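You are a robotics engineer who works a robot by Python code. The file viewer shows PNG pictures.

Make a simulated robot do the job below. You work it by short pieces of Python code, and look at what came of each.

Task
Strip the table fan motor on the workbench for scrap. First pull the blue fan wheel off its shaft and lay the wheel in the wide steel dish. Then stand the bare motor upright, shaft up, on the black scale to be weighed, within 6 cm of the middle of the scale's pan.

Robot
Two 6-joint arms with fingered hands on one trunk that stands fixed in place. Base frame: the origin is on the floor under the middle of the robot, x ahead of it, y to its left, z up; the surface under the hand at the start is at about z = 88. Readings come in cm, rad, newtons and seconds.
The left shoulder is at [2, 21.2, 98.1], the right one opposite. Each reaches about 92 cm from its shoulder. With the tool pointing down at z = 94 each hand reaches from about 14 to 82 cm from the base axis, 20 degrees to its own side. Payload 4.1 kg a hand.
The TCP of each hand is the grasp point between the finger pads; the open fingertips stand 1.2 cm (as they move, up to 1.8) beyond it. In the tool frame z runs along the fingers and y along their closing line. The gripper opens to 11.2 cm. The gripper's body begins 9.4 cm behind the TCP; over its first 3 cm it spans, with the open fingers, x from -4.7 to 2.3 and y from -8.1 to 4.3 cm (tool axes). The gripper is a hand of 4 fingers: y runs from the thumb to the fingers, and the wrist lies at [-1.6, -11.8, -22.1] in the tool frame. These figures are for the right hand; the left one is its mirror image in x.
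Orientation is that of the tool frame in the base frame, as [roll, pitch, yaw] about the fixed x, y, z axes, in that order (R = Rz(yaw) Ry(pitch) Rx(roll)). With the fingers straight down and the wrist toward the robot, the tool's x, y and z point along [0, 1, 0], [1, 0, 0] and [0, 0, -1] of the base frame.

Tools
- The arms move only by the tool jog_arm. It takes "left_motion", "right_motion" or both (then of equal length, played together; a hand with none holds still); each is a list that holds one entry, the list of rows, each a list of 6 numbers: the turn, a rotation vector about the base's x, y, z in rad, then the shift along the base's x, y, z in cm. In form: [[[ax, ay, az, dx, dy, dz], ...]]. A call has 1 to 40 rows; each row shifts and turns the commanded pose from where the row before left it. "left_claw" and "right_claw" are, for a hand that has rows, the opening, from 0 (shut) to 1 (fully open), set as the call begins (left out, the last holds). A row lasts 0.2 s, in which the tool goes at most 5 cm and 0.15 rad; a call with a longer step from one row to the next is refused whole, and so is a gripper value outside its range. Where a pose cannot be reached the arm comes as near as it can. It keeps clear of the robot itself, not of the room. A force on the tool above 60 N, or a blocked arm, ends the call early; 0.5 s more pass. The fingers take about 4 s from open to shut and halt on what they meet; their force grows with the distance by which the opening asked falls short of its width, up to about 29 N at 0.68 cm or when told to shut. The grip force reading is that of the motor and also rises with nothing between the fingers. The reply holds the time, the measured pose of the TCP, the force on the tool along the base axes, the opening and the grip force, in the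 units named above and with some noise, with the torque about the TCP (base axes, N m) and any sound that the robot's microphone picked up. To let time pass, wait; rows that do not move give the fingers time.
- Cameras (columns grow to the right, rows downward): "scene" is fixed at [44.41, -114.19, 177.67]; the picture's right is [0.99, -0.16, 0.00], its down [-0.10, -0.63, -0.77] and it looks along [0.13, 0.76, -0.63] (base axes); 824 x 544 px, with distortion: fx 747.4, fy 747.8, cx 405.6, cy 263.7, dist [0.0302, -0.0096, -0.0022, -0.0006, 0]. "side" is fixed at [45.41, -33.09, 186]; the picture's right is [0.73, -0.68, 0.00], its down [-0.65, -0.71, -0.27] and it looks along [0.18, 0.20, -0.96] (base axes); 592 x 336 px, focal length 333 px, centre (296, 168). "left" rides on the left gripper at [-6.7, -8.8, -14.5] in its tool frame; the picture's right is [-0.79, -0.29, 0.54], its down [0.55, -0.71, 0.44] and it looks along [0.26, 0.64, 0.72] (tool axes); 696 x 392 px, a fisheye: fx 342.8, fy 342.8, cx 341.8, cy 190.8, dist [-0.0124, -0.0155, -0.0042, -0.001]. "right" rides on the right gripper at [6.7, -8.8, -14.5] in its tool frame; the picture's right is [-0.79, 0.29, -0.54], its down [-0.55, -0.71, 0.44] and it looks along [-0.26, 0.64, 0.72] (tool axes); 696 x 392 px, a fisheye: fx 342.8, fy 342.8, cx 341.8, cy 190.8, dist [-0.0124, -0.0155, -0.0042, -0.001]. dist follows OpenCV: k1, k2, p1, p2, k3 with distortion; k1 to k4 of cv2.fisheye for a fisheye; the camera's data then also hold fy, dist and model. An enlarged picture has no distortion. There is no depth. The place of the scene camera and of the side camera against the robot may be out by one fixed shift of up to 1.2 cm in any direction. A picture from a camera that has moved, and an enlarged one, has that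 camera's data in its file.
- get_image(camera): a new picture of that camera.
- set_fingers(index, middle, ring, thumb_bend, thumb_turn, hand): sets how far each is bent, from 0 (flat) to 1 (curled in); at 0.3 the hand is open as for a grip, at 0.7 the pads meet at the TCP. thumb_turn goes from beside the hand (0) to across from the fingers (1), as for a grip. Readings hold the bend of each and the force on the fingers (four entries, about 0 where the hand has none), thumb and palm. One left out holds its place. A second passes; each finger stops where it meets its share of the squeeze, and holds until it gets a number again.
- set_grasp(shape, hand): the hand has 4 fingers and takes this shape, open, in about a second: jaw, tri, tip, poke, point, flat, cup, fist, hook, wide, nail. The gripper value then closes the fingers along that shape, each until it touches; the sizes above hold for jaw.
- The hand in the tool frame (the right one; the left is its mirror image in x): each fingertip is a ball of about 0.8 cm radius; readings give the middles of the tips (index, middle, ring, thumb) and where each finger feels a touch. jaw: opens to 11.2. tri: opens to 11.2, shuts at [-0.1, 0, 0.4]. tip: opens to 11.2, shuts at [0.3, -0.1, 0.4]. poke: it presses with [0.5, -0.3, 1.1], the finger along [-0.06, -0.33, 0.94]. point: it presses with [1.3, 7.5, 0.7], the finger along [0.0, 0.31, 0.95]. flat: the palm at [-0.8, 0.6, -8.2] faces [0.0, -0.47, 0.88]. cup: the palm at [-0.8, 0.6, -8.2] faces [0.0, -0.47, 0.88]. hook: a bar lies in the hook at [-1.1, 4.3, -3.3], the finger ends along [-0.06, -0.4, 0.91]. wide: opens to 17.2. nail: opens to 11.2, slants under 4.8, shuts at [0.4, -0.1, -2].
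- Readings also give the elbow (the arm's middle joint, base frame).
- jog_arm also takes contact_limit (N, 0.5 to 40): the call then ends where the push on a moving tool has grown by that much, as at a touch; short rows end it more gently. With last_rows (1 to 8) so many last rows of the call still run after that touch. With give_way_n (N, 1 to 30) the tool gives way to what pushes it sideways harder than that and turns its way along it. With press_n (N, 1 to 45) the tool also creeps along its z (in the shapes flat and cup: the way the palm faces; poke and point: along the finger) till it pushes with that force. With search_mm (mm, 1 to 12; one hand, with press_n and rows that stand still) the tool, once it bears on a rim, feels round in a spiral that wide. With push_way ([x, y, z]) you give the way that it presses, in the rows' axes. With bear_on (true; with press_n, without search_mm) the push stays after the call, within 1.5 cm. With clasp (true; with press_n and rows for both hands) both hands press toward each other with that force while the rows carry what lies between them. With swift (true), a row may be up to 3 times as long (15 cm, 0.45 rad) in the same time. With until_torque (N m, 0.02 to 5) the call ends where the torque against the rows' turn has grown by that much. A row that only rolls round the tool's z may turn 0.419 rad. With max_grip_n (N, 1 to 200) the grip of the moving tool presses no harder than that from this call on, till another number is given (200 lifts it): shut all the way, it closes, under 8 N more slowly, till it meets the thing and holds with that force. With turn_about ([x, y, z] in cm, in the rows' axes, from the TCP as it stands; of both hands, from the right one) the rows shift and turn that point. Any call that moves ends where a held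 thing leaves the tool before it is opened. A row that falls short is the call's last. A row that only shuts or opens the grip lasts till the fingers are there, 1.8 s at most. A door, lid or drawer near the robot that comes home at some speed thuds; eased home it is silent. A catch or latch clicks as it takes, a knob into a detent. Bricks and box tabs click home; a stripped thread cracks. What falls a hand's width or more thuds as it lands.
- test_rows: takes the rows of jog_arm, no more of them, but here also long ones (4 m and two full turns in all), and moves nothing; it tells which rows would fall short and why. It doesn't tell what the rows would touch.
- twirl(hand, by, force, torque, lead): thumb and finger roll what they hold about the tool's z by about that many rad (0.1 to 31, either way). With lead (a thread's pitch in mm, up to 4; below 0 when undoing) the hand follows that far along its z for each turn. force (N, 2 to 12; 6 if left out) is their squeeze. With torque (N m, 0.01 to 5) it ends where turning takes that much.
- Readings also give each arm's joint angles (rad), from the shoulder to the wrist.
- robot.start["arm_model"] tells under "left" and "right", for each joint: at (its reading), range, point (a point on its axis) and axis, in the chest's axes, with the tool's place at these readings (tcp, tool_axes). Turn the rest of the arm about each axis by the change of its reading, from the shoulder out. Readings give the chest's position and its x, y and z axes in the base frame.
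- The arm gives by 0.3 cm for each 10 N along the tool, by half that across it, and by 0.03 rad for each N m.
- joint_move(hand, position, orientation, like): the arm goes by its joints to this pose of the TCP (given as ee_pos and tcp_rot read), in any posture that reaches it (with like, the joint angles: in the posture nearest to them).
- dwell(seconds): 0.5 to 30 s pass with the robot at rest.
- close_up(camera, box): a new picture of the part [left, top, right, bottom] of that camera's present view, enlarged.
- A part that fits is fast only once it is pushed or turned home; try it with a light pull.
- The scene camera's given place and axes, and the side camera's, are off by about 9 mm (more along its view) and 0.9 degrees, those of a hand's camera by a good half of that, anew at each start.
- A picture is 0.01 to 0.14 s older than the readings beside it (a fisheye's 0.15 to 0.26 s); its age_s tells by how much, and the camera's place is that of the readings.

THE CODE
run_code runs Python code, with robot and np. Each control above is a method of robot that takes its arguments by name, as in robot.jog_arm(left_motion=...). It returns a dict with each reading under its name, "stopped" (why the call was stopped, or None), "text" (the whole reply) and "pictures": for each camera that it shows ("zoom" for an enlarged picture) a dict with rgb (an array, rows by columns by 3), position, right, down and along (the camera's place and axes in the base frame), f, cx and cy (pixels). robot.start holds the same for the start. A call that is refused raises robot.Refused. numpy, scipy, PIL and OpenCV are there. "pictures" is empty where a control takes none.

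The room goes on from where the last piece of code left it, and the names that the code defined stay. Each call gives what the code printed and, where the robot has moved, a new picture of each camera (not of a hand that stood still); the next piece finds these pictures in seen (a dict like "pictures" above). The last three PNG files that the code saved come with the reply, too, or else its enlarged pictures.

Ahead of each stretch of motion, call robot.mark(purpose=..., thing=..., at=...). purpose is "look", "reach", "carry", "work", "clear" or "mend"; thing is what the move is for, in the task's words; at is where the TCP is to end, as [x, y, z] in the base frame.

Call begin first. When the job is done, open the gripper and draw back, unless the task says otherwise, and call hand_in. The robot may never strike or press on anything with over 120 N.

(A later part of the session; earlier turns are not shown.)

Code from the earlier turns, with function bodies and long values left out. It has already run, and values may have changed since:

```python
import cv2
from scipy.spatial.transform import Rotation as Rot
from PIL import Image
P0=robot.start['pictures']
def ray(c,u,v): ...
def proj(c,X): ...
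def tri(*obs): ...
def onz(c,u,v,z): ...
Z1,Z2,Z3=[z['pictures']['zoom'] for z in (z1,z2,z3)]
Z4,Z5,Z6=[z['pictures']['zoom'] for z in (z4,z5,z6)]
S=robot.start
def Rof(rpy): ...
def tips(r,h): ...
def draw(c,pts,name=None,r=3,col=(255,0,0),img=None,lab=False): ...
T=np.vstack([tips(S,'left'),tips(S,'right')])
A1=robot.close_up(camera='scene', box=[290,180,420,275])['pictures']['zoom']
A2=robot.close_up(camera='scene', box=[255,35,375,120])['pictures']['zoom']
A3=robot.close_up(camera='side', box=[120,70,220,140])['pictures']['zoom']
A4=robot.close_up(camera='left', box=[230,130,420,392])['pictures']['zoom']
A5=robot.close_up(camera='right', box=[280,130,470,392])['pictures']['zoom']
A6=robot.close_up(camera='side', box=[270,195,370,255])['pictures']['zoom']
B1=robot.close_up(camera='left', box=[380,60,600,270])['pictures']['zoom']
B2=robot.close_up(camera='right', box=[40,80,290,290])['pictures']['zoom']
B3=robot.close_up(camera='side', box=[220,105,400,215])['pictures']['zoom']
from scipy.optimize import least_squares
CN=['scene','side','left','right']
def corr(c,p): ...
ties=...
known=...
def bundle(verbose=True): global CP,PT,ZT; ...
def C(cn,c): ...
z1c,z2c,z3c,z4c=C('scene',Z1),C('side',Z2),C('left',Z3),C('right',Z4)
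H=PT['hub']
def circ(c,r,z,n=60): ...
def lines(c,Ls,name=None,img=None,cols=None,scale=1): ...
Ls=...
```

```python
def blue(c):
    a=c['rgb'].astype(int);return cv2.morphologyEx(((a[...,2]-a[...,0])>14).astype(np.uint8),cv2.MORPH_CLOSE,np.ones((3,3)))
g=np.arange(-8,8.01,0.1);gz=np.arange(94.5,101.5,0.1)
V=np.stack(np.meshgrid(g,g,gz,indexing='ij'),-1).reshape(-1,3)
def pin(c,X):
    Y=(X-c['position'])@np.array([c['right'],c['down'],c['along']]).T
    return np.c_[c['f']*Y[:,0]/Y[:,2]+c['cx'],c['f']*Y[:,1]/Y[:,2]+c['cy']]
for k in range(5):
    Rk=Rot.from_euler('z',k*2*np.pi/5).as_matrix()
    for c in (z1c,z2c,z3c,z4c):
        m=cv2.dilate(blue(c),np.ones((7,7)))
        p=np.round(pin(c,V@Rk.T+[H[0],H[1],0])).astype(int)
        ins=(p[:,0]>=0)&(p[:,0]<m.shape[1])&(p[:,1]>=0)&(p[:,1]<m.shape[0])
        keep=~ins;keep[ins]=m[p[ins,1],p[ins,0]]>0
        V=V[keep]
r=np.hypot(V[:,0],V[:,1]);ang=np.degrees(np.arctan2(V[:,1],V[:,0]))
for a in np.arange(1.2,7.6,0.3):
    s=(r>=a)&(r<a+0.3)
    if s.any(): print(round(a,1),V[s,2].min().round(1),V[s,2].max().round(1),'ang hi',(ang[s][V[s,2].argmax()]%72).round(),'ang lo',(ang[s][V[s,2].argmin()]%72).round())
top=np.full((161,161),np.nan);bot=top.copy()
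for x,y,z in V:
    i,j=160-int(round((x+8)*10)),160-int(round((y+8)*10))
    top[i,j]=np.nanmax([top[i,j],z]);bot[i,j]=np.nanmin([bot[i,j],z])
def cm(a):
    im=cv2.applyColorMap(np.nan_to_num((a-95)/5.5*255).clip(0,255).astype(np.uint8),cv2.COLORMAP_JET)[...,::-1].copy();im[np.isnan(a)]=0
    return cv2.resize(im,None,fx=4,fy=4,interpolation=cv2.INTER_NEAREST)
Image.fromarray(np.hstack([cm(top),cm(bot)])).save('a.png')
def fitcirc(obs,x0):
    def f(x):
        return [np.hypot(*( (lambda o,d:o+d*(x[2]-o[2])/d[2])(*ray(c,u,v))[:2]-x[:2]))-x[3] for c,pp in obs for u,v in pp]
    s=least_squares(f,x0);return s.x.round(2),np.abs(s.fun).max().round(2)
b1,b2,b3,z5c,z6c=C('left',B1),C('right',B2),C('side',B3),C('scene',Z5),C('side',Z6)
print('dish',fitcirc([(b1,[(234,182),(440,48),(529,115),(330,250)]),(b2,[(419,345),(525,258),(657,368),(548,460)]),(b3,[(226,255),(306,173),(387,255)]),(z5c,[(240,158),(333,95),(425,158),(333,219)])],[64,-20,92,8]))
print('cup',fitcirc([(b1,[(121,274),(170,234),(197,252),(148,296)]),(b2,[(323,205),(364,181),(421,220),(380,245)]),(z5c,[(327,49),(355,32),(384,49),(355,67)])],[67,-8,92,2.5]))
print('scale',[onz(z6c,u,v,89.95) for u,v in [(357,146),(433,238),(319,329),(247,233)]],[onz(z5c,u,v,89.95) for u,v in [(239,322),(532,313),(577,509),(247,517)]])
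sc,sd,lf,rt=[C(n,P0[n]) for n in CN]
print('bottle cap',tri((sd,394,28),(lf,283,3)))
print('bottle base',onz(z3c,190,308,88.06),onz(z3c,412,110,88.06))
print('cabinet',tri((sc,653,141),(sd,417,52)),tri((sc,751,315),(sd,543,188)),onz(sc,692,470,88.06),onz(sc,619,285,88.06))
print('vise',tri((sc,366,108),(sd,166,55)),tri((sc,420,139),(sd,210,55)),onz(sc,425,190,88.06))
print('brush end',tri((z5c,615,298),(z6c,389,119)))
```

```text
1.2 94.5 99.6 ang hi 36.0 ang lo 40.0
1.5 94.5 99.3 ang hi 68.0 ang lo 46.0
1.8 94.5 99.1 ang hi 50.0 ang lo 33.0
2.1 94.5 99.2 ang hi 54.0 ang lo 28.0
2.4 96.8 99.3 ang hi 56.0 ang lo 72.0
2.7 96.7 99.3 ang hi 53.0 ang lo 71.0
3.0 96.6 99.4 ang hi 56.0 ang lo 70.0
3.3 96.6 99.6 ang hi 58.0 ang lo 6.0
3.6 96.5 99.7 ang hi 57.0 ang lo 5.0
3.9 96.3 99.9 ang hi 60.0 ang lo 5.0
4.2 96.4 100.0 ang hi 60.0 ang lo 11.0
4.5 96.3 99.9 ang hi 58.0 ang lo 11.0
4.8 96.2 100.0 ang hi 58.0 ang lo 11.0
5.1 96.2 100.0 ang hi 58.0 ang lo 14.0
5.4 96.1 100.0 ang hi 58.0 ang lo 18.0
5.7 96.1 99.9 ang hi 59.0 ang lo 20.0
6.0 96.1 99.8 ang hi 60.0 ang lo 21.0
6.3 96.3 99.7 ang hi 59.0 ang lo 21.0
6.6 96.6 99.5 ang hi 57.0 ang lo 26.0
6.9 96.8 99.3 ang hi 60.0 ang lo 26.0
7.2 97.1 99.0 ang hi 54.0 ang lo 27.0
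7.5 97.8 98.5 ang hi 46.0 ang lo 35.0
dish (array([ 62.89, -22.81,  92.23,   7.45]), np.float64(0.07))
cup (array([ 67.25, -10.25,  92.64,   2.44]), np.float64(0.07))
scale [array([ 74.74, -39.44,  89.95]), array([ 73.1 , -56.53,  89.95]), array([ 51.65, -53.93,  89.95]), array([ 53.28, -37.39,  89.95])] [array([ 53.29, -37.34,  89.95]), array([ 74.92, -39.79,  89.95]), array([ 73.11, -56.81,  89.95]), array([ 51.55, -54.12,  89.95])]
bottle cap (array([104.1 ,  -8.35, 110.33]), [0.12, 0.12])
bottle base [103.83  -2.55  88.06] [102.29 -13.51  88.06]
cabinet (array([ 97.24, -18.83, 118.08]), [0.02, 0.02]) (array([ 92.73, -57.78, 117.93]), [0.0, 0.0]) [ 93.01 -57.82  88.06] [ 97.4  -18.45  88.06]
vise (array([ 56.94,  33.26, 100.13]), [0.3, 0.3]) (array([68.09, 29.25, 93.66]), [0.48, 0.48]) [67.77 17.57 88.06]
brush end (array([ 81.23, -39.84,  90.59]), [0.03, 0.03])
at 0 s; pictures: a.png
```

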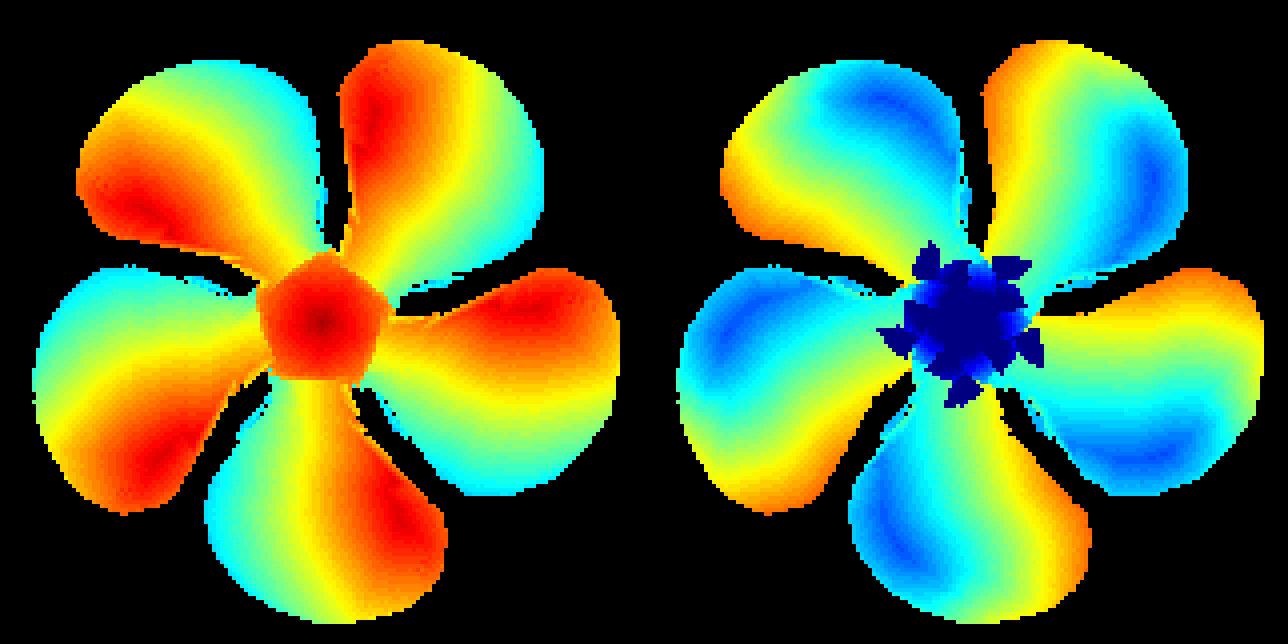

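```python
a1,a2,a3,a4,a5,a6=C('scene',A1),C('scene',A2),C('side',A3),C('left',A4),C('right',A5),C('side',A6)
def totool(X,r,h): return (Rof(r[h+'_tcp_rot']).T@(np.array(X)-r[h+'_ee_pos'])).round(2)
for n,o in dict(iMCP=[(a2,487,120),(a3,296,117)],iPIP=[(a2,548,304),(a3,372,167),(a4,311,41)],mPIP=[(a2,646,248),(a3,395,97)],tMCP=[(a2,214,212),(a3,147,218),(a4,293,440)],tIP=[(a3,159,275),(a4,471,521)],mMCP=[(a2,518,78),(a3,282,66)]).items():
    X,e=tri(*o);print('L',n,totool(X,S,'left'),e)
def ontoolx(c,u,v,r,h,x):
    o,d=ray(c,u,v);Rm=Rof(r[h+'_tcp_rot']);o=Rm.T@(o-r[h+'_ee_pos']);d=Rm.T@d;return (o+d*(x-o[0])/d[0]).round(2)
print('R ring PIP',ontoolx(a1,623,279,S,'right',-4.5),'ring MCP',ontoolx(a1,500,106,S,'right',-3.5),'thumb IP',ontoolx(a1,167,261,S,'right',-1.0))
AM=S['arm_model'];CH=np.array([0,0,98.1])
def fk(h,q):
    m=AM[h];Rm=np.eye(3);t=np.zeros(3);pts=[];ax=[]
    for i in range(7):
        p=np.array(m['point'][i]);a=np.array(m['axis'][i]);pts.append(Rm@p+t+CH);ax.append(Rm@a)
        if np.linalg.norm(a)>0:
            Ri=Rot.from_rotvec(a/np.linalg.norm(a)*(q[i]-m['at'][i])).as_matrix()
            t=Rm@(p-Ri@p)+t;Rm=Rm@Ri
    return Rm@np.array(m['tcp'])+t+CH,Rm@np.array(m['tool_axes']).T,np.array(pts),np.array(ax)
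def ik(h,p,Rm,q0):
    idx=[0,1,3,4,5,6];rg=np.array(AM[h]['range'])[idx]
    def f(x):
        q=np.zeros(7);q[idx]=x;a,b,_,_=fk(h,q)
        return np.r_[a-p,30*Rot.from_matrix(b@Rm.T).as_rotvec()]
    s=least_squares(f,np.clip(np.array(q0)[idx],rg[:,0]+1e-4,rg[:,1]-1e-4),bounds=(rg[:,0],rg[:,1]))
    q=np.zeros(7);q[idx]=s.x;return q,np.linalg.norm(s.fun)
def Rside(head,pitch,roll):
    B=np.array([[0,0,1],[0,-1,0],[1,0,0.]]).T
    return Rot.from_euler('ZYX',[head,pitch,-roll],degrees=True).as_matrix()@B
for hd in (-6,-3,0,3,6,10):
    Rg=Rside(hd,14,5);p=np.array([H[0],H[1],92.15])
    q,e=ik('right',p,Rg,[-0.5,1.2,0.6,-1.5,0.9,0]);print(hd,q.round(2),round(e,2),fk('right',q)[2][[3,5]].round(1).tolist(),fk('right',q)[3][5].round(2))
print(Rg.round(2))
W1=robot.close_up(camera='scene', box=[170,40,430,270])['pictures']['zoom']
W2=robot.close_up(camera='side', box=[0,35,220,160])['pictures']['zoom']
```

```text
L iMCP [-1.26  3.38 -8.69] [0.04, 0.04]
L iPIP [-1.93  4.8  -3.82] [0.04, 0.0, 0.03]
L mPIP [ 0.25  7.17 -4.49] [0.03, 0.03]
L tMCP [-0.24 -4.43 -5.34] [0.08, 0.08, 0.07]
L tIP [-1.01 -5.7  -1.97] [0.01, 0.01]
L mMCP [ 1.04  3.85 -8.86] [0.05, 0.05]
R ring PIP [-4.5   5.96 -4.98] ring MCP [-3.5   3.13 -8.98] thumb IP [-1.   -5.5  -2.32]
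Traceback (most recent call last):
  File "code9", line 30, in <module>
    q,e=ik('right',p,Rg,[-0.5,1.2,0.6,-1.5,0.9,0]);print(hd,q.round(2),round(e,2),fk('right',q)[2][[3,5]].round(1).tolist(),fk('right',q)[3][5].round(2))
        ~~^^^^^^^^^^^^^^^^^^^^^^^^^^^^^^^^^^^^^^^^
  File "code9", line 23, in ik
    s=least_squares(f,np.clip(np.array(q0)[idx],rg[:,0]+1e-4,rg[:,1]-1e-4),bounds=(rg[:,0],rg[:,1]))
                              ~~~~~~~~~~~~^^^^^
IndexError: index 6 is out of bounds for axis 0 with size 6
at 0 s; pictures: none, as the robot has not moved
```

```python
for hd in (-6,-3,0,3,6,10):
    Rg=Rside(hd,14,5);p=np.array([H[0],H[1],92.15])
    q,e=ik('right',p,Rg,[-0.5,1.2,0,0.6,-1.5,0.9,0]);print(hd,q.round(2),round(e,2),fk('right',q)[2][[3,5]].round(1).tolist(),fk('right',q)[3][5].round(2))
print(Rg.round(2))
W1=robot.close_up(camera='scene', box=[170,40,430,270])['pictures']['zoom']
W2=robot.close_up(camera='side', box=[0,35,220,160])['pictures']['zoom']
```

```text
-6 [-0.44  1.84  0.    0.03 -1.77  1.22  3.  ] 1.74 [[33.6, -2.7, 90.4], [60.0, 9.9, 95.8]] [-0.19  0.03 -0.98]
-3 [-0.43  1.84  0.    0.03 -1.78  1.18  3.  ] 1.0 [[33.7, -2.9, 90.3], [60.2, 9.5, 95.7]] [-0.18  0.03 -0.98]
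0 [-0.42  1.84  0.    0.03 -1.79  1.14  3.  ] 0.82 [[33.8, -3.2, 90.3], [60.4, 9.1, 95.6]] [-0.18  0.02 -0.98]
3 [-0.41  1.84  0.    0.03 -1.8   1.09  3.  ] 1.4 [[34.0, -3.5, 90.2], [60.6, 8.6, 95.4]] [-0.18  0.01 -0.98]
6 [-0.4   1.84  0.    0.03 -1.81  1.05  3.  ] 2.18 [[34.1, -3.8, 90.1], [60.9, 8.1, 95.3]] [-0.18  0.01 -0.98]
10 [-0.39  1.84  0.    0.03 -1.82  0.98  3.  ] 3.25 [[34.4, -4.2, 90.0], [61.3, 7.3, 95.1]] [-0.18 -0.   -0.98]
[[ 0.22  0.19  0.96]
 [ 0.13 -0.98  0.17]
 [ 0.97  0.08 -0.24]]
at 0 s; pictures: 017_zoom.png, 018_zoom.png
```

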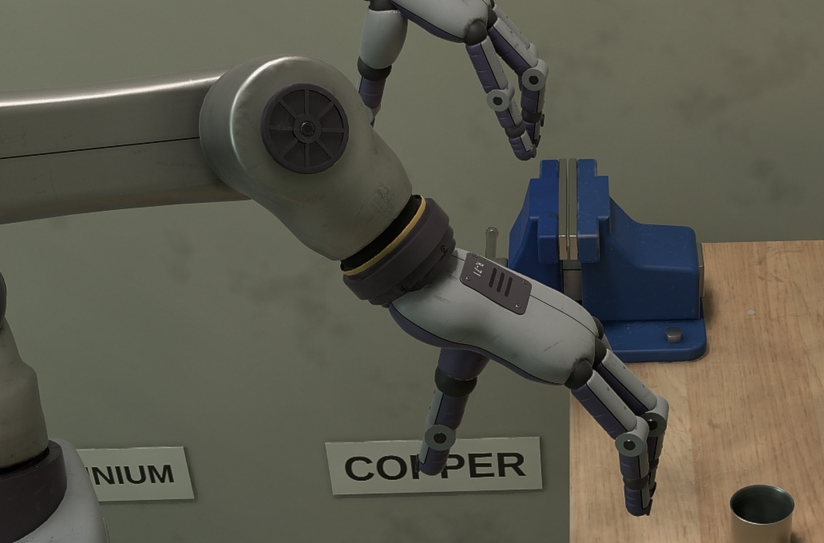

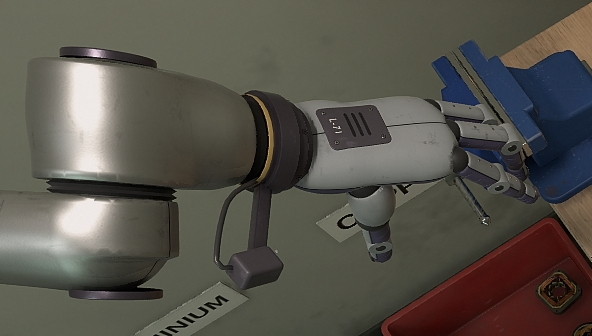

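```python
w1,w2=C('scene',W1),C('side',W2)
def alongaxis(c,u,v,p,a):
    o,d=ray(c,u,v);A=np.c_[a,-d];s=np.linalg.lstsq(A,o-p,rcond=None)[0];return round(s[0],2),round(np.linalg.norm(A@s-(o-p)),2)
qL0,qR0=np.array(S['left_joint angles']),np.array(S['right_joint angles'])
_,_,pl,al=fk('left',qL0);_,_,pr,ar=fk('right',qR0)
print('left discs',alongaxis(w2,108,52,pl[5],al[5]),alongaxis(w2,116,294,pl[5],al[5]))
print('right disc',alongaxis(w1,306,128,pr[5],ar[5]),alongaxis(sd,247,286,pr[5],ar[5]))
print('wrist radius',72/w1['f']*np.linalg.norm(pr[5]-w1['position']))
for hd in (-3,0,3,6,10):
  for seed in ([-0.5,1.2,0,0.6,-1.5,0.9,-1],[-0.5,1.2,0,0.6,1.5,-0.9,0]):
    Rg=Rside(hd,14,5);p=np.array([H[0],H[1],92.15])
    q,e=ik('right',p,Rg,seed);print(hd,q.round(2),round(e,2),fk('right',q)[2][[3,5]].round(1).tolist(),fk('right',q)[3][5].round(2))
W3=robot.close_up(camera='side', box=[110,195,350,336])['pictures']['zoom']
w3=C('side',W3)
lines(w3,[np.array([pr[5]-5*ar[5],pr[5]+5*ar[5]]),pr[3:7]],'a.png',scale=1.5)
lines(w2,[np.array([pl[5]-5*al[5],pl[5]+5*al[5]]),pl[3:7]],'b.png',scale=1.5)
lines(w1,[np.array([pr[5]-5*ar[5],pr[5]+5*ar[5]]),pr[3:7]],'c.png',scale=1.2)
```

```text
left discs (np.float64(4.0), np.float64(0.11)) (np.float64(-9.72), np.float64(0.06))
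right disc (np.float64(-3.93), np.float64(0.09)) (np.float64(-3.3), np.float64(0.02))
wrist radius 3.871295980053494
-3 [-0.41  1.56  0.    0.7  -1.93  1.29 -2.87] 0.0 [[36.1, -6.0, 100.2], [60.6, 10.0, 94.9]] [-0.4  -0.28 -0.87]
-3 [-0.46  1.67  0.    0.03  1.42 -1.17 -0.31] 0.7 [[34.9, -3.4, 96.9], [59.9, 9.4, 94.9]] [ 0.05 -0.16  0.99]
0 [-0.4   1.48  0.    0.87 -2.    1.27 -2.77] 0.0 [[36.5, -7.5, 102.8], [60.0, 8.8, 94.9]] [-0.43 -0.37 -0.82]
0 [-0.45  1.6   0.    0.18  1.39 -1.14 -0.22] 0.0 [[35.3, -4.2, 99.1], [60.0, 8.8, 94.9]] [ 0.11 -0.09  0.99]
3 [-0.38  1.42  0.    0.98 -2.06  1.24 -2.71] 0.0 [[36.7, -8.9, 104.6], [59.4, 7.7, 94.9]] [-0.43 -0.44 -0.79]
3 [-0.45  1.5   0.    0.41  1.32 -1.12 -0.09] 0.0 [[35.7, -5.5, 102.6], [59.4, 7.7, 94.9]] [0.19 0.03 0.98]
6 [-0.36  1.38  0.    1.07 -2.13  1.21 -2.66] 0.0 [[36.9, -10.1, 105.9], [58.9, 6.5, 94.9]] [-0.43 -0.5  -0.76]
6 [-0.44  1.44  0.    0.55  1.27 -1.08 -0.01] 0.0 [[35.8, -6.6, 104.6], [58.9, 6.5, 94.9]] [0.23 0.11 0.97]
10 [-0.33  1.33  0.    1.16 -2.22  1.17 -2.6 ] 0.0 [[37.0, -11.7, 107.2], [58.3, 4.8, 94.9]] [-0.41 -0.56 -0.72]
10 [-0.43  1.38  0.    0.68  1.21 -1.02  0.08] 0.0 [[35.9, -7.8, 106.6], [58.3, 4.8, 94.9]] [0.25 0.2  0.95]
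at 0 s; pictures: a.png, b.png, c.png
```

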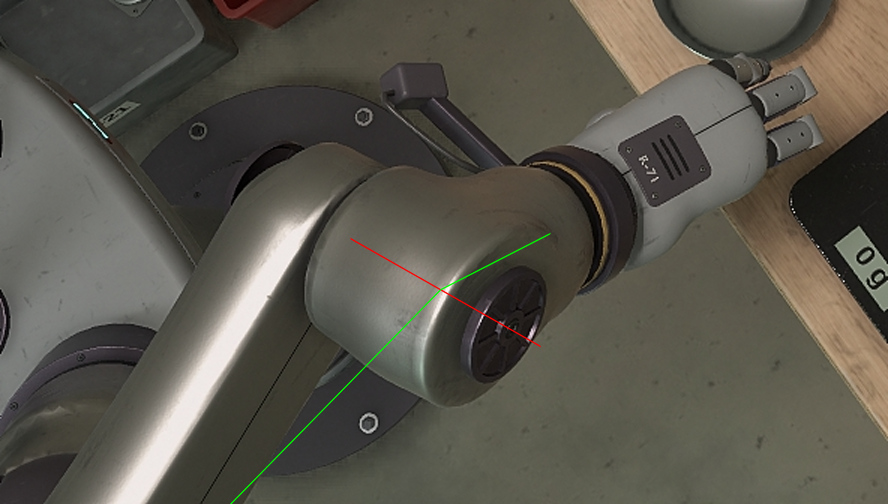

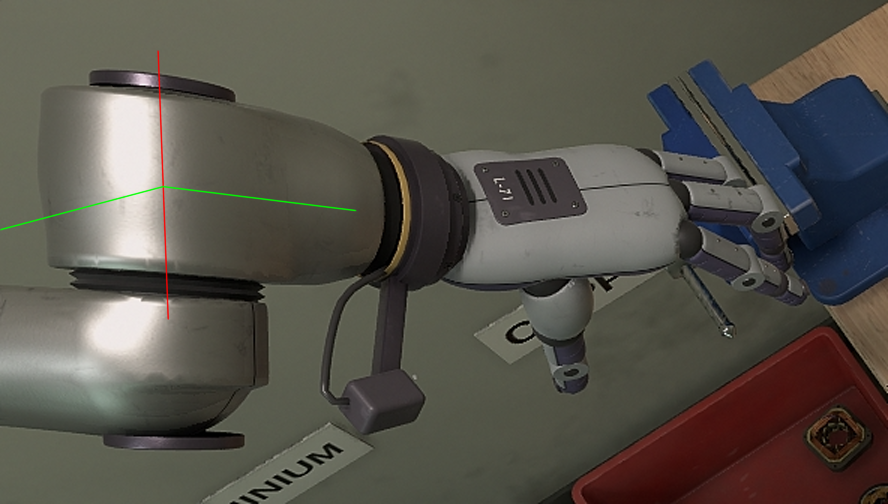

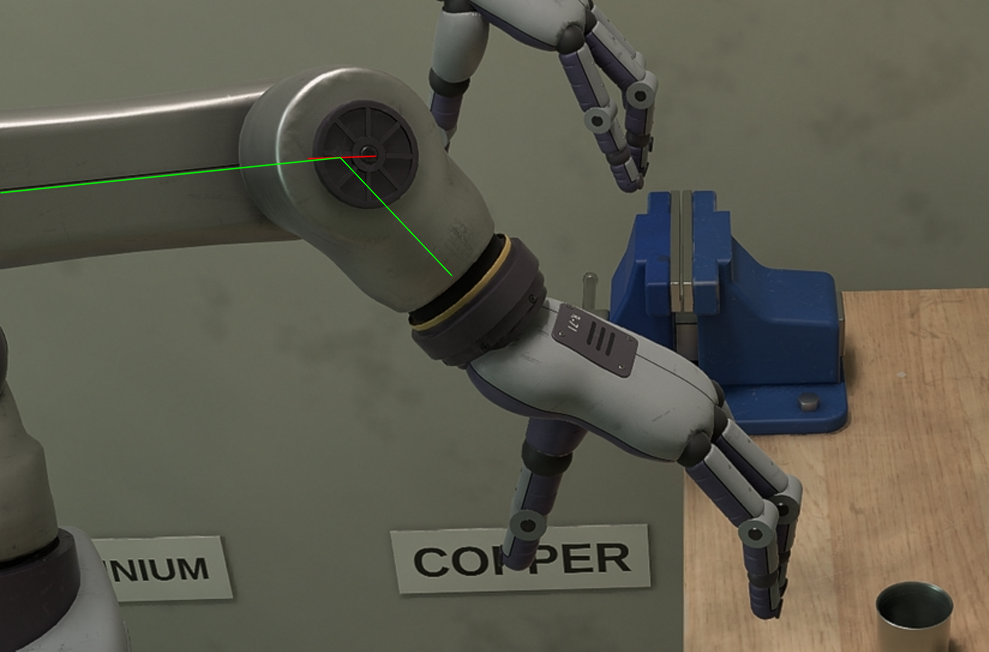

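```python
from scipy.spatial import cKDTree
def chain(ps,n=4):
    ps=np.array(ps,float);return np.vstack([a+(b-a)*t for a,b in zip(ps[:-1],ps[1:]) for t in np.linspace(0,1,n,endpoint=False)]+[ps[-1]])
HP={'idx':chain([(1.3,6.27,.4,.82),(1.2,4.8,-3.8,1.1),(1.2,3.3,-8.7,1.1)]),
'mid':chain([(-1.15,6.42,.4,.82),(-1.1,7.17,-4.5,1.15),(-1.1,3.7,-8.9,1.15)]),
'ring':chain([(-3.44,6.39,0,.82),(-3.5,6.3,-4.6,1.15),(-3.4,3.1,-9,1.2)]),
'thumb':chain([(0,-6.42,.16,.85),(.1,-5.7,-2.1,1.2),(.2,-4.4,-5.3,1.5),(.3,-3.3,-8.3,1.9),(.3,-2.3,-11,1.4)],3),
'palm':np.vstack([chain([(x,1.8,-10,1.9),(x,-3.5,-13.2,2.2)]) for x in(-3.1,-1.3,.5)]),
'flange':chain([(-1.6,-6.5,-15,3.7),(-1.6,-11.8,-22.1,3.9)]),
'cam':chain([(6.9,-9.5,-15.3,1.9),(1,-7,-15,1.0)])}
def hand(h,p,Rm):
    out={}
    for k,v in HP.items():
        w=v.copy()
        if h=='left': w[:,0]*=-1
        out[k]=np.c_[w[:,:3]@Rm.T+p,w[:,3]]
    return out
def arm(h,q):
    p,Rm,pts,ax=fk(h,q);o=hand(h,p,Rm);s=1 if h=='right' else -1
    w=pts[5];a=ax[5]*s
    o['wrist']=chain([np.r_[w-0.7*a,4.3],np.r_[w+6.5*a,4.2]])
    o['fore']=chain([np.r_[w+6.3*a,3.8],np.r_[pts[4],4.6],np.r_[pts[3],5.5],np.r_[pts[1],5.5]],8)
    return o
Vb=V[(np.hypot(V[:,0],V[:,1])>2.4)]+[H[0],H[1],0];TB=cKDTree(Vb)
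def dcyl(X,c,r,z0,z1):
    a=np.hypot(X[:,0]-c[0],X[:,1]-c[1])-r;b=np.maximum(z0-X[:,2],X[:,2]-z1)
    return np.hypot(np.maximum(a,0),np.maximum(b,0))+np.minimum(np.maximum(a,b),0)
Rb=Rot.from_euler('z',-6.15,degrees=True).as_matrix()
def dbox(X,lo,hi):
    Y=X[:,:3]@Rb;d=np.maximum(np.array(lo)-Y,Y-np.array(hi));return np.linalg.norm(np.maximum(d,0),axis=1)+np.minimum(d.max(1),0)
edge=onz(sc,367,400,88.06)@Rb;print('edge',edge,'vise',np.array([67.8,17.6,0])@Rb,np.array([56.9,33.3,0])@Rb, 'handle',tri((a3,346,226),(sc,334,141))[0]@Rb)
OB={'bench':lambda X:dbox(X,[edge[0],-100,80],[130,45,88.06]),
'cup':lambda X:dcyl(X,(67.25,-10.25),2.5,88,92.7),'dish':lambda X:dcyl(X,(62.89,-22.81),7.5,88,92.3),
'motor':lambda X:dcyl(X,H,4.3,88,94),'blade':lambda X:TB.query(X[:,:3])[0],
'vise':lambda X:dbox(X,[43,24.5,85],[66,41,100.5])}
def clear(o,obs=None):
    out={}
    for n,f in OB.items():
        if obs and n not in obs: continue
        b=min(((f(v)-v[:,3]).min(),k) for k,v in o.items());out[n]=(round(float(b[0]),1),b[1])
    return out
seed=[-0.44,1.44,0,0.55,1.27,-1.08,0]
for hd in (3,8):
  for pit,ro,z in ((14,5,92.15),(12,3,92.35),(17,5,92.15),(14,0,92.7),(17,8,91.8),(20,8,91.8)):
    Rg=Rside(hd,pit,ro);p=np.array([H[0],H[1],z])
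    q,e=ik('right',p,Rg,seed);print(hd,pit,ro,q.round(2),round(e,2),clear(arm('right',q),['bench','cup','motor','blade']))
```

```text
edge [ 53.01892064 -32.79875233  88.06      ] vise [65.52428078 24.762242    0.        ] [53.00504356 39.20414975  0.        ] handle [ 46.7763452   17.48184285 104.68      ]
3 14 5 [-0.45  1.5   0.    0.41  1.32 -1.12 -0.09] 0.0 {'bench': (0.5, 'ring'), 'cup': (2.3, 'palm'), 'motor': (0.3, 'idx'), 'blade': (0.4, 'idx')}
3 12 3 [-0.45  1.51  0.    0.4   1.32 -1.12 -0.04] 0.0 {'bench': (0.4, 'ring'), 'cup': (2.3, 'palm'), 'motor': (0.3, 'idx'), 'blade': (0.4, 'idx')}
3 17 5 [-0.45  1.49  0.    0.39  1.39 -1.11 -0.17] 0.0 {'bench': (0.5, 'ring'), 'cup': (2.3, 'palm'), 'motor': (0.3, 'idx'), 'blade': (0.1, 'idx')}
3 14 0 [-0.45  1.5   0.    0.37  1.41 -1.11 -0.1 ] 0.0 {'bench': (0.5, 'ring'), 'cup': (2.4, 'palm'), 'motor': (0.5, 'idx'), 'blade': (0.2, 'idx')}
3 17 8 [-0.45  1.49  0.    0.42  1.33 -1.11 -0.16] 0.0 {'bench': (0.5, 'ring'), 'cup': (2.2, 'palm'), 'motor': (0.1, 'idx'), 'blade': (0.2, 'idx')}
3 20 8 [-0.45  1.49  0.    0.4   1.4  -1.1  -0.25] 0.0 {'bench': (0.6, 'ring'), 'cup': (2.2, 'palm'), 'motor': (0.1, 'idx'), 'blade': (-0.1, 'idx')}
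8 14 5 [-0.44  1.41  0.    0.62  1.24 -1.05  0.04] 0.0 {'bench': (0.5, 'ring'), 'cup': (1.8, 'palm'), 'motor': (0.3, 'idx'), 'blade': (0.2, 'idx')}
8 12 3 [-0.44  1.42  0.    0.62  1.23 -1.06  0.09] 0.0 {'bench': (0.4, 'ring'), 'cup': (1.9, 'palm'), 'motor': (0.3, 'idx'), 'blade': (0.3, 'idx')}
8 17 5 [-0.43  1.4   0.    0.6   1.3  -1.04 -0.05] 0.0 {'bench': (0.5, 'ring'), 'cup': (1.8, 'palm'), 'motor': (0.3, 'idx'), 'blade': (-0.1, 'idx')}
8 14 0 [-0.44  1.4   0.    0.59  1.32 -1.04  0.03] 0.0 {'bench': (0.5, 'ring'), 'cup': (2.0, 'palm'), 'motor': (0.5, 'idx'), 'blade': (0.1, 'idx')}
8 17 8 [-0.43  1.4   0.    0.63  1.25 -1.04 -0.04] 0.0 {'bench': (0.5, 'ring'), 'cup': (1.8, 'palm'), 'motor': (0.1, 'idx'), 'blade': (0.0, 'idx')}
8 20 8 [-0.43  1.39  0.    0.61  1.32 -1.03 -0.13] 0.0 {'bench': (0.6, 'ring'), 'cup': (1.8, 'palm'), 'motor': (0.1, 'idx'), 'blade': (-0.2, 'idx')}
at 0 s; pictures: none, as the robot has not moved
```

```python
from scipy.optimize import minimize
GR=np.array([H[0]-0.2,H[1],92.12,4,13,5.])
def bez(Pc,t):
    from math import comb
    n=len(Pc)-1;t=np.atleast_1d(t)[:,None];return sum(comb(n,i)*t**i*(1-t)**(n-i)*np.array(Pc[i]) for i in range(n+1))
PRE=np.array([69.5,1.5,100,-8,15,5.])
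def ctrl(x): return [PRE,np.r_[x[0:4],14,5],np.r_[x[4:8],13,5],np.r_[x[8:10],92.12,x[10],13,5],GR]
want={'cup':1.6,'motor':0.45,'blade':0.45,'bench':0.42}
def cost(x):
    W=bez(ctrl(x),np.linspace(0,1,26));c=0
    for w in W:
        Rm=Rside(*w[3:]);X=np.vstack(list(hand('right',w[:3],Rm).values()))
        for n,m in want.items():
            mm=m if n!='motor' else np.where(np.concatenate([v[:,2] for v in HP.values()])>-1,1.1,0.4)
            c+=60*np.sum(np.maximum(0,mm-(OB[n](X)-X[:,3]))**2)
        wr=w[:3]+Rm@[-1.6,-11.8,-22.1]
        c+=5*max(0,np.linalg.norm(wr-[2,-21.2,98.1])-64.0)**2+2*max(0,wr[1]-13.5)**2
    d=np.diff(W,axis=0)*[1,1,1,.3,.3,.3]
    return c+np.sum(d**2)*0.5
x0=np.array([70,2,94,-10,74,1,92.2,-10,79,-2.3,-2.])
s=minimize(cost,x0,method='L-BFGS-B',options=dict(maxiter=80,eps=1e-3));print(s.x.round(1),s.fun);XA=s.x
q=np.array(seed)
for w in bez(ctrl(XA),np.linspace(1,0,16)):
    q,e=ik('right',w[:3],Rside(*w[3:]),q);print(w[:4].round(1),q.round(2),round(e,2),clear(arm('right',q),['bench','cup','motor','blade','vise']))
qpre=q
def selfd(qr,ql):
    A=arm('right',qr);B=arm('left',ql)
    return min((round(float((np.linalg.norm(a[:,None,:3]-b[None,:,:3],axis=2)-a[:,None,3]-b[None,:,3]).min()),1),ka,kb) for ka,a in A.items() for kb,b in B.items())
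for t in np.linspace(0,1,11):
    q=qR0+(qpre-qR0)*t;print(fk('right',q)[0].round(1),min((v,k) for k,v in clear(arm('right',q)).items()),selfd(q,qL0))
```

```text
[ 71.   -9.3  98.3   4.1  74.5  11.9  96.2  -1.5  76.5  -5.2 -12.2] 44.89238901980651
[81.9 -2.8 92.1  4. ] [-0.45  1.48  0.    0.49  1.28 -1.11 -0.02] 0.0 {'bench': (0.4, 'ring'), 'cup': (2.0, 'palm'), 'motor': (0.3, 'idx'), 'blade': (0.5, 'idx'), 'vise': (6.0, 'wrist')}
[80.6 -3.  92.2  0.4] [-0.47  1.48  0.    0.49  1.3  -1.19 -0.01] 0.0 {'bench': (0.5, 'ring'), 'cup': (1.5, 'palm'), 'motor': (1.0, 'idx'), 'blade': (0.7, 'idx'), 'vise': (4.9, 'wrist')}
[79.3 -2.5 92.5 -2.1] [-0.49  1.49  0.    0.49  1.32 -1.26 -0.02] 0.0 {'bench': (0.8, 'ring'), 'cup': (1.6, 'ring'), 'motor': (1.1, 'idx'), 'blade': (0.8, 'idx'), 'vise': (3.7, 'wrist')}
[78.3 -1.7 92.9 -3.5] [-0.52  1.49  0.    0.49  1.34 -1.3  -0.02] 0.0 {'bench': (1.2, 'ring'), 'cup': (1.6, 'ring'), 'motor': (1.1, 'idx'), 'blade': (0.7, 'idx'), 'vise': (2.6, 'wrist')}
[77.3 -0.8 93.4 -4.1] [-0.54  1.48  0.    0.5   1.35 -1.34 -0.02] 0.0 {'bench': (1.8, 'ring'), 'cup': (1.7, 'ring'), 'motor': (1.3, 'idx'), 'blade': (0.6, 'idx'), 'vise': (1.5, 'wrist')}
[76.4  0.  94.  -4.2] [-0.56  1.46  0.    0.55  1.36 -1.36 -0.  ] 0.0 {'bench': (2.4, 'ring'), 'cup': (1.7, 'ring'), 'motor': (1.9, 'idx'), 'blade': (0.7, 'idx'), 'vise': (0.8, 'wrist')}
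[75.5  0.6 94.7 -3.8] [-0.58  1.42  0.    0.61  1.36 -1.37  0.03] 0.0 {'bench': (3.0, 'ring'), 'cup': (1.7, 'ring'), 'motor': (2.3, 'mid'), 'blade': (0.9, 'idx'), 'vise': (0.5, 'wrist')}
[74.7  0.8 95.3 -3.2] [-0.59  1.38  0.    0.69  1.35 -1.38  0.06] 0.0 {'bench': (3.7, 'ring'), 'cup': (1.6, 'ring'), 'motor': (3.0, 'mid'), 'blade': (0.6, 'idx'), 'vise': (0.6, 'wrist')}
[73.9  0.7 96.  -2.5] [-0.6   1.34  0.    0.77  1.35 -1.38  0.09] 0.0 {'bench': (4.3, 'ring'), 'cup': (1.6, 'ring'), 'motor': (3.8, 'mid'), 'blade': (0.4, 'idx'), 'vise': (1.0, 'wrist')}
[73.2  0.3 96.7 -1.9] [-0.6   1.29  0.    0.86  1.34 -1.39  0.13] 0.0 {'bench': (5.0, 'ring'), 'cup': (1.6, 'ring'), 'motor': (4.8, 'mid'), 'blade': (0.8, 'idx'), 'vise': (1.8, 'wrist')}
[72.4 -0.4 97.3 -1.6] [-0.6   1.24  0.    0.94  1.34 -1.39  0.16] 0.0 {'bench': (5.6, 'ring'), 'cup': (1.7, 'ring'), 'motor': (5.8, 'mid'), 'blade': (1.6, 'idx'), 'vise': (2.7, 'wrist')}
[71.8 -1.  97.9 -1.6] [-0.6   1.21  0.    1.    1.34 -1.39  0.18] 0.0 {'bench': (6.3, 'ring'), 'cup': (2.0, 'ring'), 'motor': (6.9, 'mid'), 'blade': (2.7, 'idx'), 'vise': (3.5, 'wrist')}
[71.1 -1.5 98.5 -2.1] [-0.61  1.18  0.    1.03  1.35 -1.41  0.18] 0.0 {'bench': (6.8, 'ring'), 'cup': (2.4, 'ring'), 'motor': (7.9, 'mid'), 'blade': (3.6, 'idx'), 'vise': (4.0, 'wrist')}
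[70.5 -1.5 99.  -3.3] [-0.62  1.17  0.    1.03  1.37 -1.43  0.17] 0.0 {'bench': (7.4, 'ring'), 'cup': (2.8, 'ring'), 'motor': (8.8, 'mid'), 'blade': (4.3, 'idx'), 'vise': (3.7, 'wrist')}
[70.  -0.6 99.5 -5.2] [-0.64  1.19  0.    0.97  1.4  -1.47  0.13] 0.0 {'bench': (7.9, 'ring'), 'cup': (3.3, 'ring'), 'motor': (9.3, 'mid'), 'blade': (4.8, 'idx'), 'vise': (2.3, 'wrist')}
[ 69.5   1.5 100.   -8. ] [-0.67  1.26  0.    0.82  1.44 -1.53  0.04] 0.0 {'bench': (8.3, 'ring'), 'cup': (4.5, 'ring'), 'motor': (9.8, 'mid'), 'blade': (5.2, 'mid'), 'vise': (-0.4, 'wrist')}
[ 49.2 -30.1 113.6] ((20.3, 'idx'), 'dish') (21.0, 'wrist', 'cam')
[ 55.4 -20.3 113.9] ((20.4, 'ring'), 'dish') (18.1, 'wrist', 'cam')
[ 60.6 -11.4 115.7] ((19.4, 'mid'), 'blade') (15.0, 'thumb', 'idx')
[ 65.2  -4.2 118.4] ((18.4, 'ring'), 'blade') (10.1, 'thumb', 'idx')
[ 69.3   0.8 120.9] ((20.3, 'ring'), 'blade') (9.5, 'cam', 'idx')
[ 72.8   3.5 122.4] ((21.1, 'thumb'), 'vise') (5.7, 'wrist', 'idx')
[ 75.5   4.4 122. ] ((20.1, 'palm'), 'blade') (1.3, 'wrist', 'idx')
[ 77.    3.9 119.3] ((16.5, 'palm'), 'blade') (-2.9, 'wrist', 'idx')
[ 76.8   2.9 114.3] ((11.2, 'ring'), 'blade') (-4.3, 'wrist', 'mid')
[ 74.3   1.9 107.6] ((4.6, 'ring'), 'blade') (-0.9, 'fore', 'ring')
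[ 69.5   1.5 100. ] ((-0.4, 'wrist'), 'vise') (-0.7, 'fore', 'thumb')
at 0 s; pictures: none, as the robot has not moved
```

```python
v1=C('scene',robot.close_up(camera='scene', box=[315,95,440,205])['pictures']['zoom'])
v2=C('side',robot.close_up(camera='side', box=[140,40,250,125])['pictures']['zoom'])
def boxl(lo,hi):
    x0,y0,z0=lo;x1,y1,z1=hi
    p=[(x0,y0,z0),(x1,y0,z0),(x1,y1,z0),(x0,y1,z0),(x0,y0,z0),(x0,y0,z1),(x1,y0,z1),(x1,y0,z0),(x1,y0,z1),(x1,y1,z1),(x1,y1,z0),(x1,y1,z1),(x0,y1,z1),(x0,y1,z0),(x0,y1,z1),(x0,y0,z1)]
    return np.array(p)@Rb.T
Ls=[boxl([53,24.7,88.06],[65.8,39,89.6]),boxl([51,26.5,88.06],[57.5,37.5,101.3]),boxl([48,28.5,88.06],[65,35,96])]
lines(v1,Ls,'a.png');lines(v2,Ls,'b.png',scale=1.5);lines(a4,Ls,'c.png')
def Rdown(head,tilt=0):
    B=np.array([[0,1,0],[1,0,0],[0,0,-1.]]).T
    return Rot.from_euler('ZY',[head,-tilt],degrees=True).as_matrix()@B
for hd in (-15,-30,-45,-60):
    for z,tl in ((92,0),(94,0),(98,0),(98,5),(102,8)):
        q,e=ik('left',np.array([62.9,-22.8,z]),Rdown(hd,tl),qL0);print(hd,z,tl,q.round(2),round(e,2))
for p in ([62,0,107],[62,-4,107],[60,-4,111],[64,0,111]):
    q,e=ik('left',np.array(p),Rdown(-30,0),qL0);print(p,q.round(2),round(e,2))
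```

```text
-15 92 0 [-0.78  1.29  0.    0.74 -0.71  0.87  0.81] 0.0
-15 94 0 [-0.79  1.3   0.    0.63 -0.67  0.95  0.74] 0.0
-15 98 0 [-0.81  1.36  0.    0.36 -0.6   1.12  0.61] 0.52
-15 98 5 [-0.81  1.19  0.    0.8  -0.78  0.85  0.86] 0.0
-15 102 8 [-0.83  1.15  0.    0.78 -0.8   0.87  0.85] 0.0
-30 92 0 [-0.74  1.26  0.    0.73 -0.51  0.79  0.42] 0.0
-30 94 0 [-0.75  1.28  0.    0.62 -0.47  0.87  0.37] 0.0
-30 98 0 [-0.77  1.35  0.    0.32 -0.42  1.08  0.27] 0.41
-30 98 5 [-0.77  1.16  0.    0.8  -0.56  0.75  0.46] 0.0
-30 102 8 [-0.78  1.11  0.    0.79 -0.57  0.76  0.46] 0.0
-45 92 0 [-0.71  1.33  0.    0.5  -0.23  0.9  -0.05] 0.0
-45 94 0 [-0.72  1.39  0.    0.28 -0.21  1.06 -0.08] 0.09
-45 98 0 [-0.73  1.34  0.    0.28 -0.22  1.09 -0.08] 1.01
-45 98 5 [-0.73  1.21  0.    0.59 -0.23  0.84 -0.04] 0.0
-45 102 8 [-0.74  1.17  0.    0.56 -0.22  0.86 -0.05] 0.0
-60 92 0 [-0.67  1.42  0.    0.23 -0.02  1.09 -0.43] 0.95
-60 94 0 [-0.68  1.39  0.    0.23 -0.03  1.11 -0.42] 1.34
-60 98 0 [-0.7   1.34  0.    0.23 -0.04  1.14 -0.4 ] 2.23
-60 98 5 [-0.68  1.34  0.    0.22  0.01  1.1  -0.44] 0.8
-60 102 8 [-0.69  1.29  0.    0.22  0.03  1.11 -0.43] 0.98
[62, 0, 107] [-0.54  0.71  0.    1.12 -0.35  0.86  0.09] 0.0
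[62, -4, 107] [-0.6   0.77  0.    1.05 -0.38  0.89  0.15] 0.0
[60, -4, 111] [-0.64  0.73  0.    1.   -0.37  0.99  0.15] 0.0
[64, 0, 111] [-0.55  0.83  0.    0.73 -0.3   1.11 -0.01] 0.0
at 0 s; pictures: a.png, b.png, c.png
```

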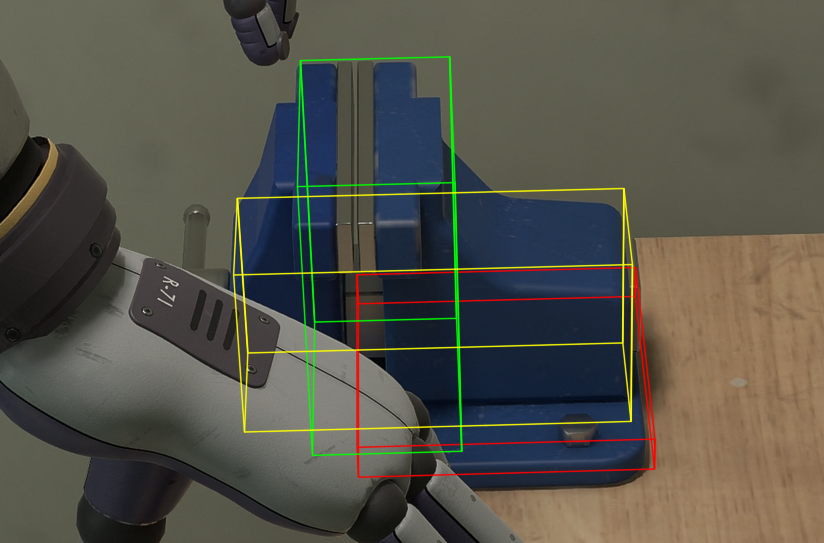

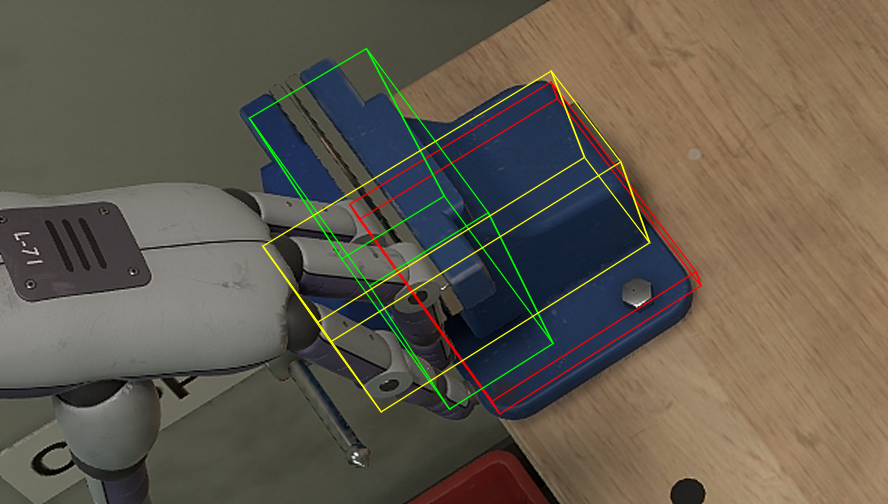

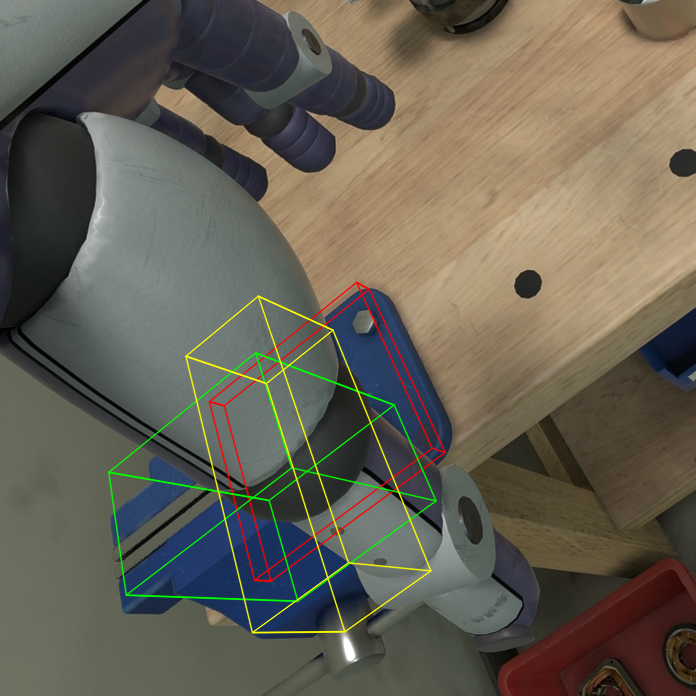

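```python
from scipy.interpolate import CubicSpline, PchipInterpolator
from scipy.spatial.transform import Slerp
OB['vise']=lambda X:np.minimum(dbox(X,[52.5,24.1,85],[66,41,90.1]),dbox(X,[44,26.3,80],[65,39,101.5]))
OB['scale']=lambda X:dbox(X,[56.9,-48.6,88],[78.8,-31.3,90.1])
def spl(W,n,wt=(1,1,1,.2,.2,.2),ease=None):
    W=np.array(W,float);d=np.r_[0,np.cumsum(np.linalg.norm(np.diff(W,axis=0)*np.array(wt)[:W.shape[1]],axis=1))]
    t=np.linspace(0,1,n+1)[1:]
    if ease=='out': t=1-(1-t)**1.6
    if ease=='both': t=0.25*t+0.75*(3*t*t-2*t**3)
    return PchipInterpolator(d,W)(t*d[-1])
for J in ([63,-10,104,12,15,5],[64,-12,104,8,15,5],[66,-8,103,8,15,5],[62,-16,105,5,18,5]):
    qj,e=ik('right',np.array(J[:3]),Rside(*J[3:]),qpre);print(J,qj.round(2),round(e,2))
    out=[]
    a=fk('right',qR0)[0];b=np.array(J[:3]);u=(b-a)/np.linalg.norm(b-a)
    for t in np.linspace(0,1,21):
        q=qR0+(qj-qR0)*t;p=fk('right',q)[0];out.append((np.linalg.norm(np.cross(p-a,u)),min((v,k) for k,v in clear(arm('right',q)).items()),selfd(q,qL0)))
    print('  dev',round(max(o[0] for o in out),1),min(o[1] for o in out),min(o[2] for o in out))
```

```text
[63, -10, 104, 12, 15, 5] [-0.56  0.7   0.    1.8   1.12 -1.26  0.46] 0.0
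  dev 12.8 ((8.1, 'ring'), 'dish') (5.3, 'wrist', 'thumb')
[64, -12, 104, 8, 15, 5] [-0.53  0.72  0.    1.75  1.15 -1.28  0.43] 0.0
  dev 13.9 ((8.1, 'ring'), 'dish') (5.8, 'wrist', 'idx')
[66, -8, 103, 8, 15, 5] [-0.57  0.82  0.    1.6   1.19 -1.28  0.38] 0.0
  dev 14.3 ((7.0, 'ring'), 'cup') (2.8, 'wrist', 'idx')
[62, -16, 105, 5, 18, 5] [-0.5   0.62  0.    1.81  1.21 -1.27  0.37] 0.0
  dev 14.9 ((9.2, 'ring'), 'dish') (7.6, 'thumb', 'idx')
at 0 s; pictures: none, as the robot has not moved
```

```python
J=[64,-12,104,8,15,5];qj,_=ik('right',np.array(J[:3]),Rside(*J[3:]),qpre)
WR=[J,[68.5,-3.5,100.3,3,14.5,5],[73,0.4,96.2,-1.5,14,5],[76.2,0.3,94.0,-3,13.5,5],[78.3,-1.6,92.8,-3,13,5],[79.6,-2.6,92.35,-1.5,13,5],GR]
LS0=[45.61,7.98,116.3,-12.9,0];LS=[54,11,121,-22,0]
PR=spl(WR,24,ease='out');PL=np.vstack([spl([LS0,LS],6,ease='out'),np.tile(LS,(18,1))])
q,ql=qj,qL0
for w,l in zip(PR,PL):
    q,e=ik('right',w[:3],Rside(*w[3:]),q);ql,el=ik('left',l[:3],Rdown(*l[3:]),ql)
    print(w[:4].round(1),round(e+el,2),clear(arm('right',q),['bench','cup','motor','blade','vise']),selfd(q,ql))
```

```text
[ 64.7 -10.2 103.5   7.2] 0.0 {'bench': (11.8, 'ring'), 'cup': (8.4, 'ring'), 'motor': (15.7, 'thumb'), 'blade': (10.8, 'thumb'), 'vise': (18.3, 'wrist')} (5.7, 'wrist', 'thumb')
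[ 65.4  -8.5 102.9   6.4] 0.0 {'bench': (11.3, 'ring'), 'cup': (7.1, 'ring'), 'motor': (14.7, 'thumb'), 'blade': (9.9, 'thumb'), 'vise': (16.4, 'wrist')} (5.7, 'wrist', 'thumb')
[ 66.2  -7.  102.3   5.5] 0.0 {'bench': (10.6, 'ring'), 'cup': (6.1, 'ring'), 'motor': (13.7, 'thumb'), 'blade': (9.2, 'thumb'), 'vise': (14.5, 'wrist')} (6.1, 'wrist', 'thumb')
[ 67.   -5.6 101.6   4.6] 0.0 {'bench': (9.9, 'ring'), 'cup': (5.3, 'ring'), 'motor': (12.8, 'thumb'), 'blade': (8.5, 'thumb'), 'vise': (12.7, 'wrist')} (6.6, 'wrist', 'thumb')
[ 67.8  -4.4 100.9   3.7] 0.0 {'bench': (9.2, 'ring'), 'cup': (4.6, 'ring'), 'motor': (12.0, 'thumb'), 'blade': (8.0, 'idx'), 'vise': (11.0, 'wrist')} (7.3, 'wrist', 'thumb')
[ 68.7  -3.3 100.2   2.8] 0.0 {'bench': (8.5, 'ring'), 'cup': (3.9, 'ring'), 'motor': (10.9, 'mid'), 'blade': (6.6, 'idx'), 'vise': (9.4, 'wrist')} (7.5, 'fore', 'thumb')
[69.5 -2.2 99.4  1.8] 0.0 {'bench': (7.7, 'ring'), 'cup': (3.1, 'ring'), 'motor': (9.5, 'mid'), 'blade': (5.1, 'idx'), 'vise': (7.8, 'wrist')} (7.5, 'fore', 'thumb')
[70.4 -1.1 98.5  0.8] 0.0 {'bench': (6.8, 'ring'), 'cup': (2.4, 'ring'), 'motor': (8.0, 'mid'), 'blade': (3.6, 'idx'), 'vise': (6.1, 'wrist')} (7.5, 'fore', 'thumb')
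[71.4 -0.2 97.6 -0.2] 0.0 {'bench': (5.9, 'ring'), 'cup': (1.9, 'ring'), 'motor': (6.7, 'mid'), 'blade': (2.3, 'idx'), 'vise': (4.7, 'wrist')} (7.8, 'fore', 'thumb')
[72.3  0.3 96.7 -1. ] 0.0 {'bench': (5.1, 'ring'), 'cup': (1.5, 'ring'), 'motor': (5.5, 'mid'), 'blade': (1.3, 'idx'), 'vise': (3.7, 'wrist')} (8.3, 'fore', 'thumb')
[73.3  0.4 96.  -1.7] 0.0 {'bench': (4.3, 'ring'), 'cup': (1.2, 'ring'), 'motor': (4.4, 'mid'), 'blade': (0.8, 'idx'), 'vise': (3.1, 'wrist')} (9.1, 'fore', 'thumb')
[74.4  0.4 95.2 -2.4] 0.0 {'bench': (3.5, 'ring'), 'cup': (1.1, 'ring'), 'motor': (3.3, 'mid'), 'blade': (1.0, 'idx'), 'vise': (2.8, 'wrist')} (10.0, 'fore', 'thumb')
[75.5  0.3 94.5 -2.9] 0.0 {'bench': (2.8, 'ring'), 'cup': (1.4, 'ring'), 'motor': (2.4, 'mid'), 'blade': (1.1, 'idx'), 'vise': (2.6, 'wrist')} (10.9, 'fore', 'thumb')
[76.4  0.3 93.9 -3. ] 0.0 {'bench': (2.2, 'ring'), 'cup': (1.9, 'ring'), 'motor': (1.6, 'idx'), 'blade': (0.8, 'idx'), 'vise': (2.6, 'wrist')} (11.8, 'fore', 'thumb')
[77.1 -0.3 93.4 -3. ] 0.0 {'bench': (1.7, 'ring'), 'cup': (2.0, 'ring'), 'motor': (1.0, 'idx'), 'blade': (0.6, 'idx'), 'vise': (3.1, 'wrist')} (12.6, 'fore', 'thumb')
[77.8 -1.1 93.  -3. ] 0.0 {'bench': (1.3, 'ring'), 'cup': (1.8, 'ring'), 'motor': (0.9, 'idx'), 'blade': (0.6, 'idx'), 'vise': (3.7, 'wrist')} (13.3, 'fore', 'thumb')
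[78.5 -1.8 92.7 -2.9] 0.0 {'bench': (1.0, 'ring'), 'cup': (1.7, 'ring'), 'motor': (1.0, 'idx'), 'blade': (0.8, 'idx'), 'vise': (4.0, 'wrist')} (14.0, 'fore', 'thumb')
[79.1 -2.4 92.5 -2.2] 0.0 {'bench': (0.8, 'ring'), 'cup': (1.5, 'ring'), 'motor': (1.1, 'idx'), 'blade': (0.9, 'idx'), 'vise': (4.7, 'wrist')} (14.2, 'fore', 'idx')
[79.8 -2.6 92.3 -1.2] 0.0 {'bench': (0.6, 'ring'), 'cup': (1.7, 'ring'), 'motor': (1.0, 'idx'), 'blade': (0.8, 'idx'), 'vise': (5.1, 'wrist')} (14.3, 'fore', 'idx')
[80.4 -2.7 92.2 -0. ] 0.0 {'bench': (0.6, 'ring'), 'cup': (1.7, 'palm'), 'motor': (0.8, 'idx'), 'blade': (0.7, 'idx'), 'vise': (5.5, 'wrist')} (14.3, 'fore', 'idx')
[80.9 -2.8 92.2  1.3] 0.0 {'bench': (0.5, 'ring'), 'cup': (1.8, 'palm'), 'motor': (0.6, 'idx'), 'blade': (0.7, 'idx'), 'vise': (6.0, 'wrist')} (14.4, 'fore', 'idx')
[81.4 -2.8 92.1  2.5] 0.0 {'bench': (0.5, 'ring'), 'cup': (1.9, 'palm'), 'motor': (0.5, 'idx'), 'blade': (0.5, 'idx'), 'vise': (6.4, 'wrist')} (14.4, 'fore', 'idx')
[81.7 -2.8 92.1  3.5] 0.0 {'bench': (0.4, 'ring'), 'cup': (2.0, 'palm'), 'motor': (0.4, 'idx'), 'blade': (0.5, 'idx'), 'vise': (6.8, 'wrist')} (14.4, 'fore', 'idx')
[81.9 -2.8 92.1  4. ] 0.0 {'bench': (0.4, 'ring'), 'cup': (2.0, 'palm'), 'motor': (0.3, 'idx'), 'blade': (0.5, 'idx'), 'vise': (7.0, 'wrist')} (14.4, 'fore', 'idx')
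at 0 s; pictures: none, as the robot has not moved
```

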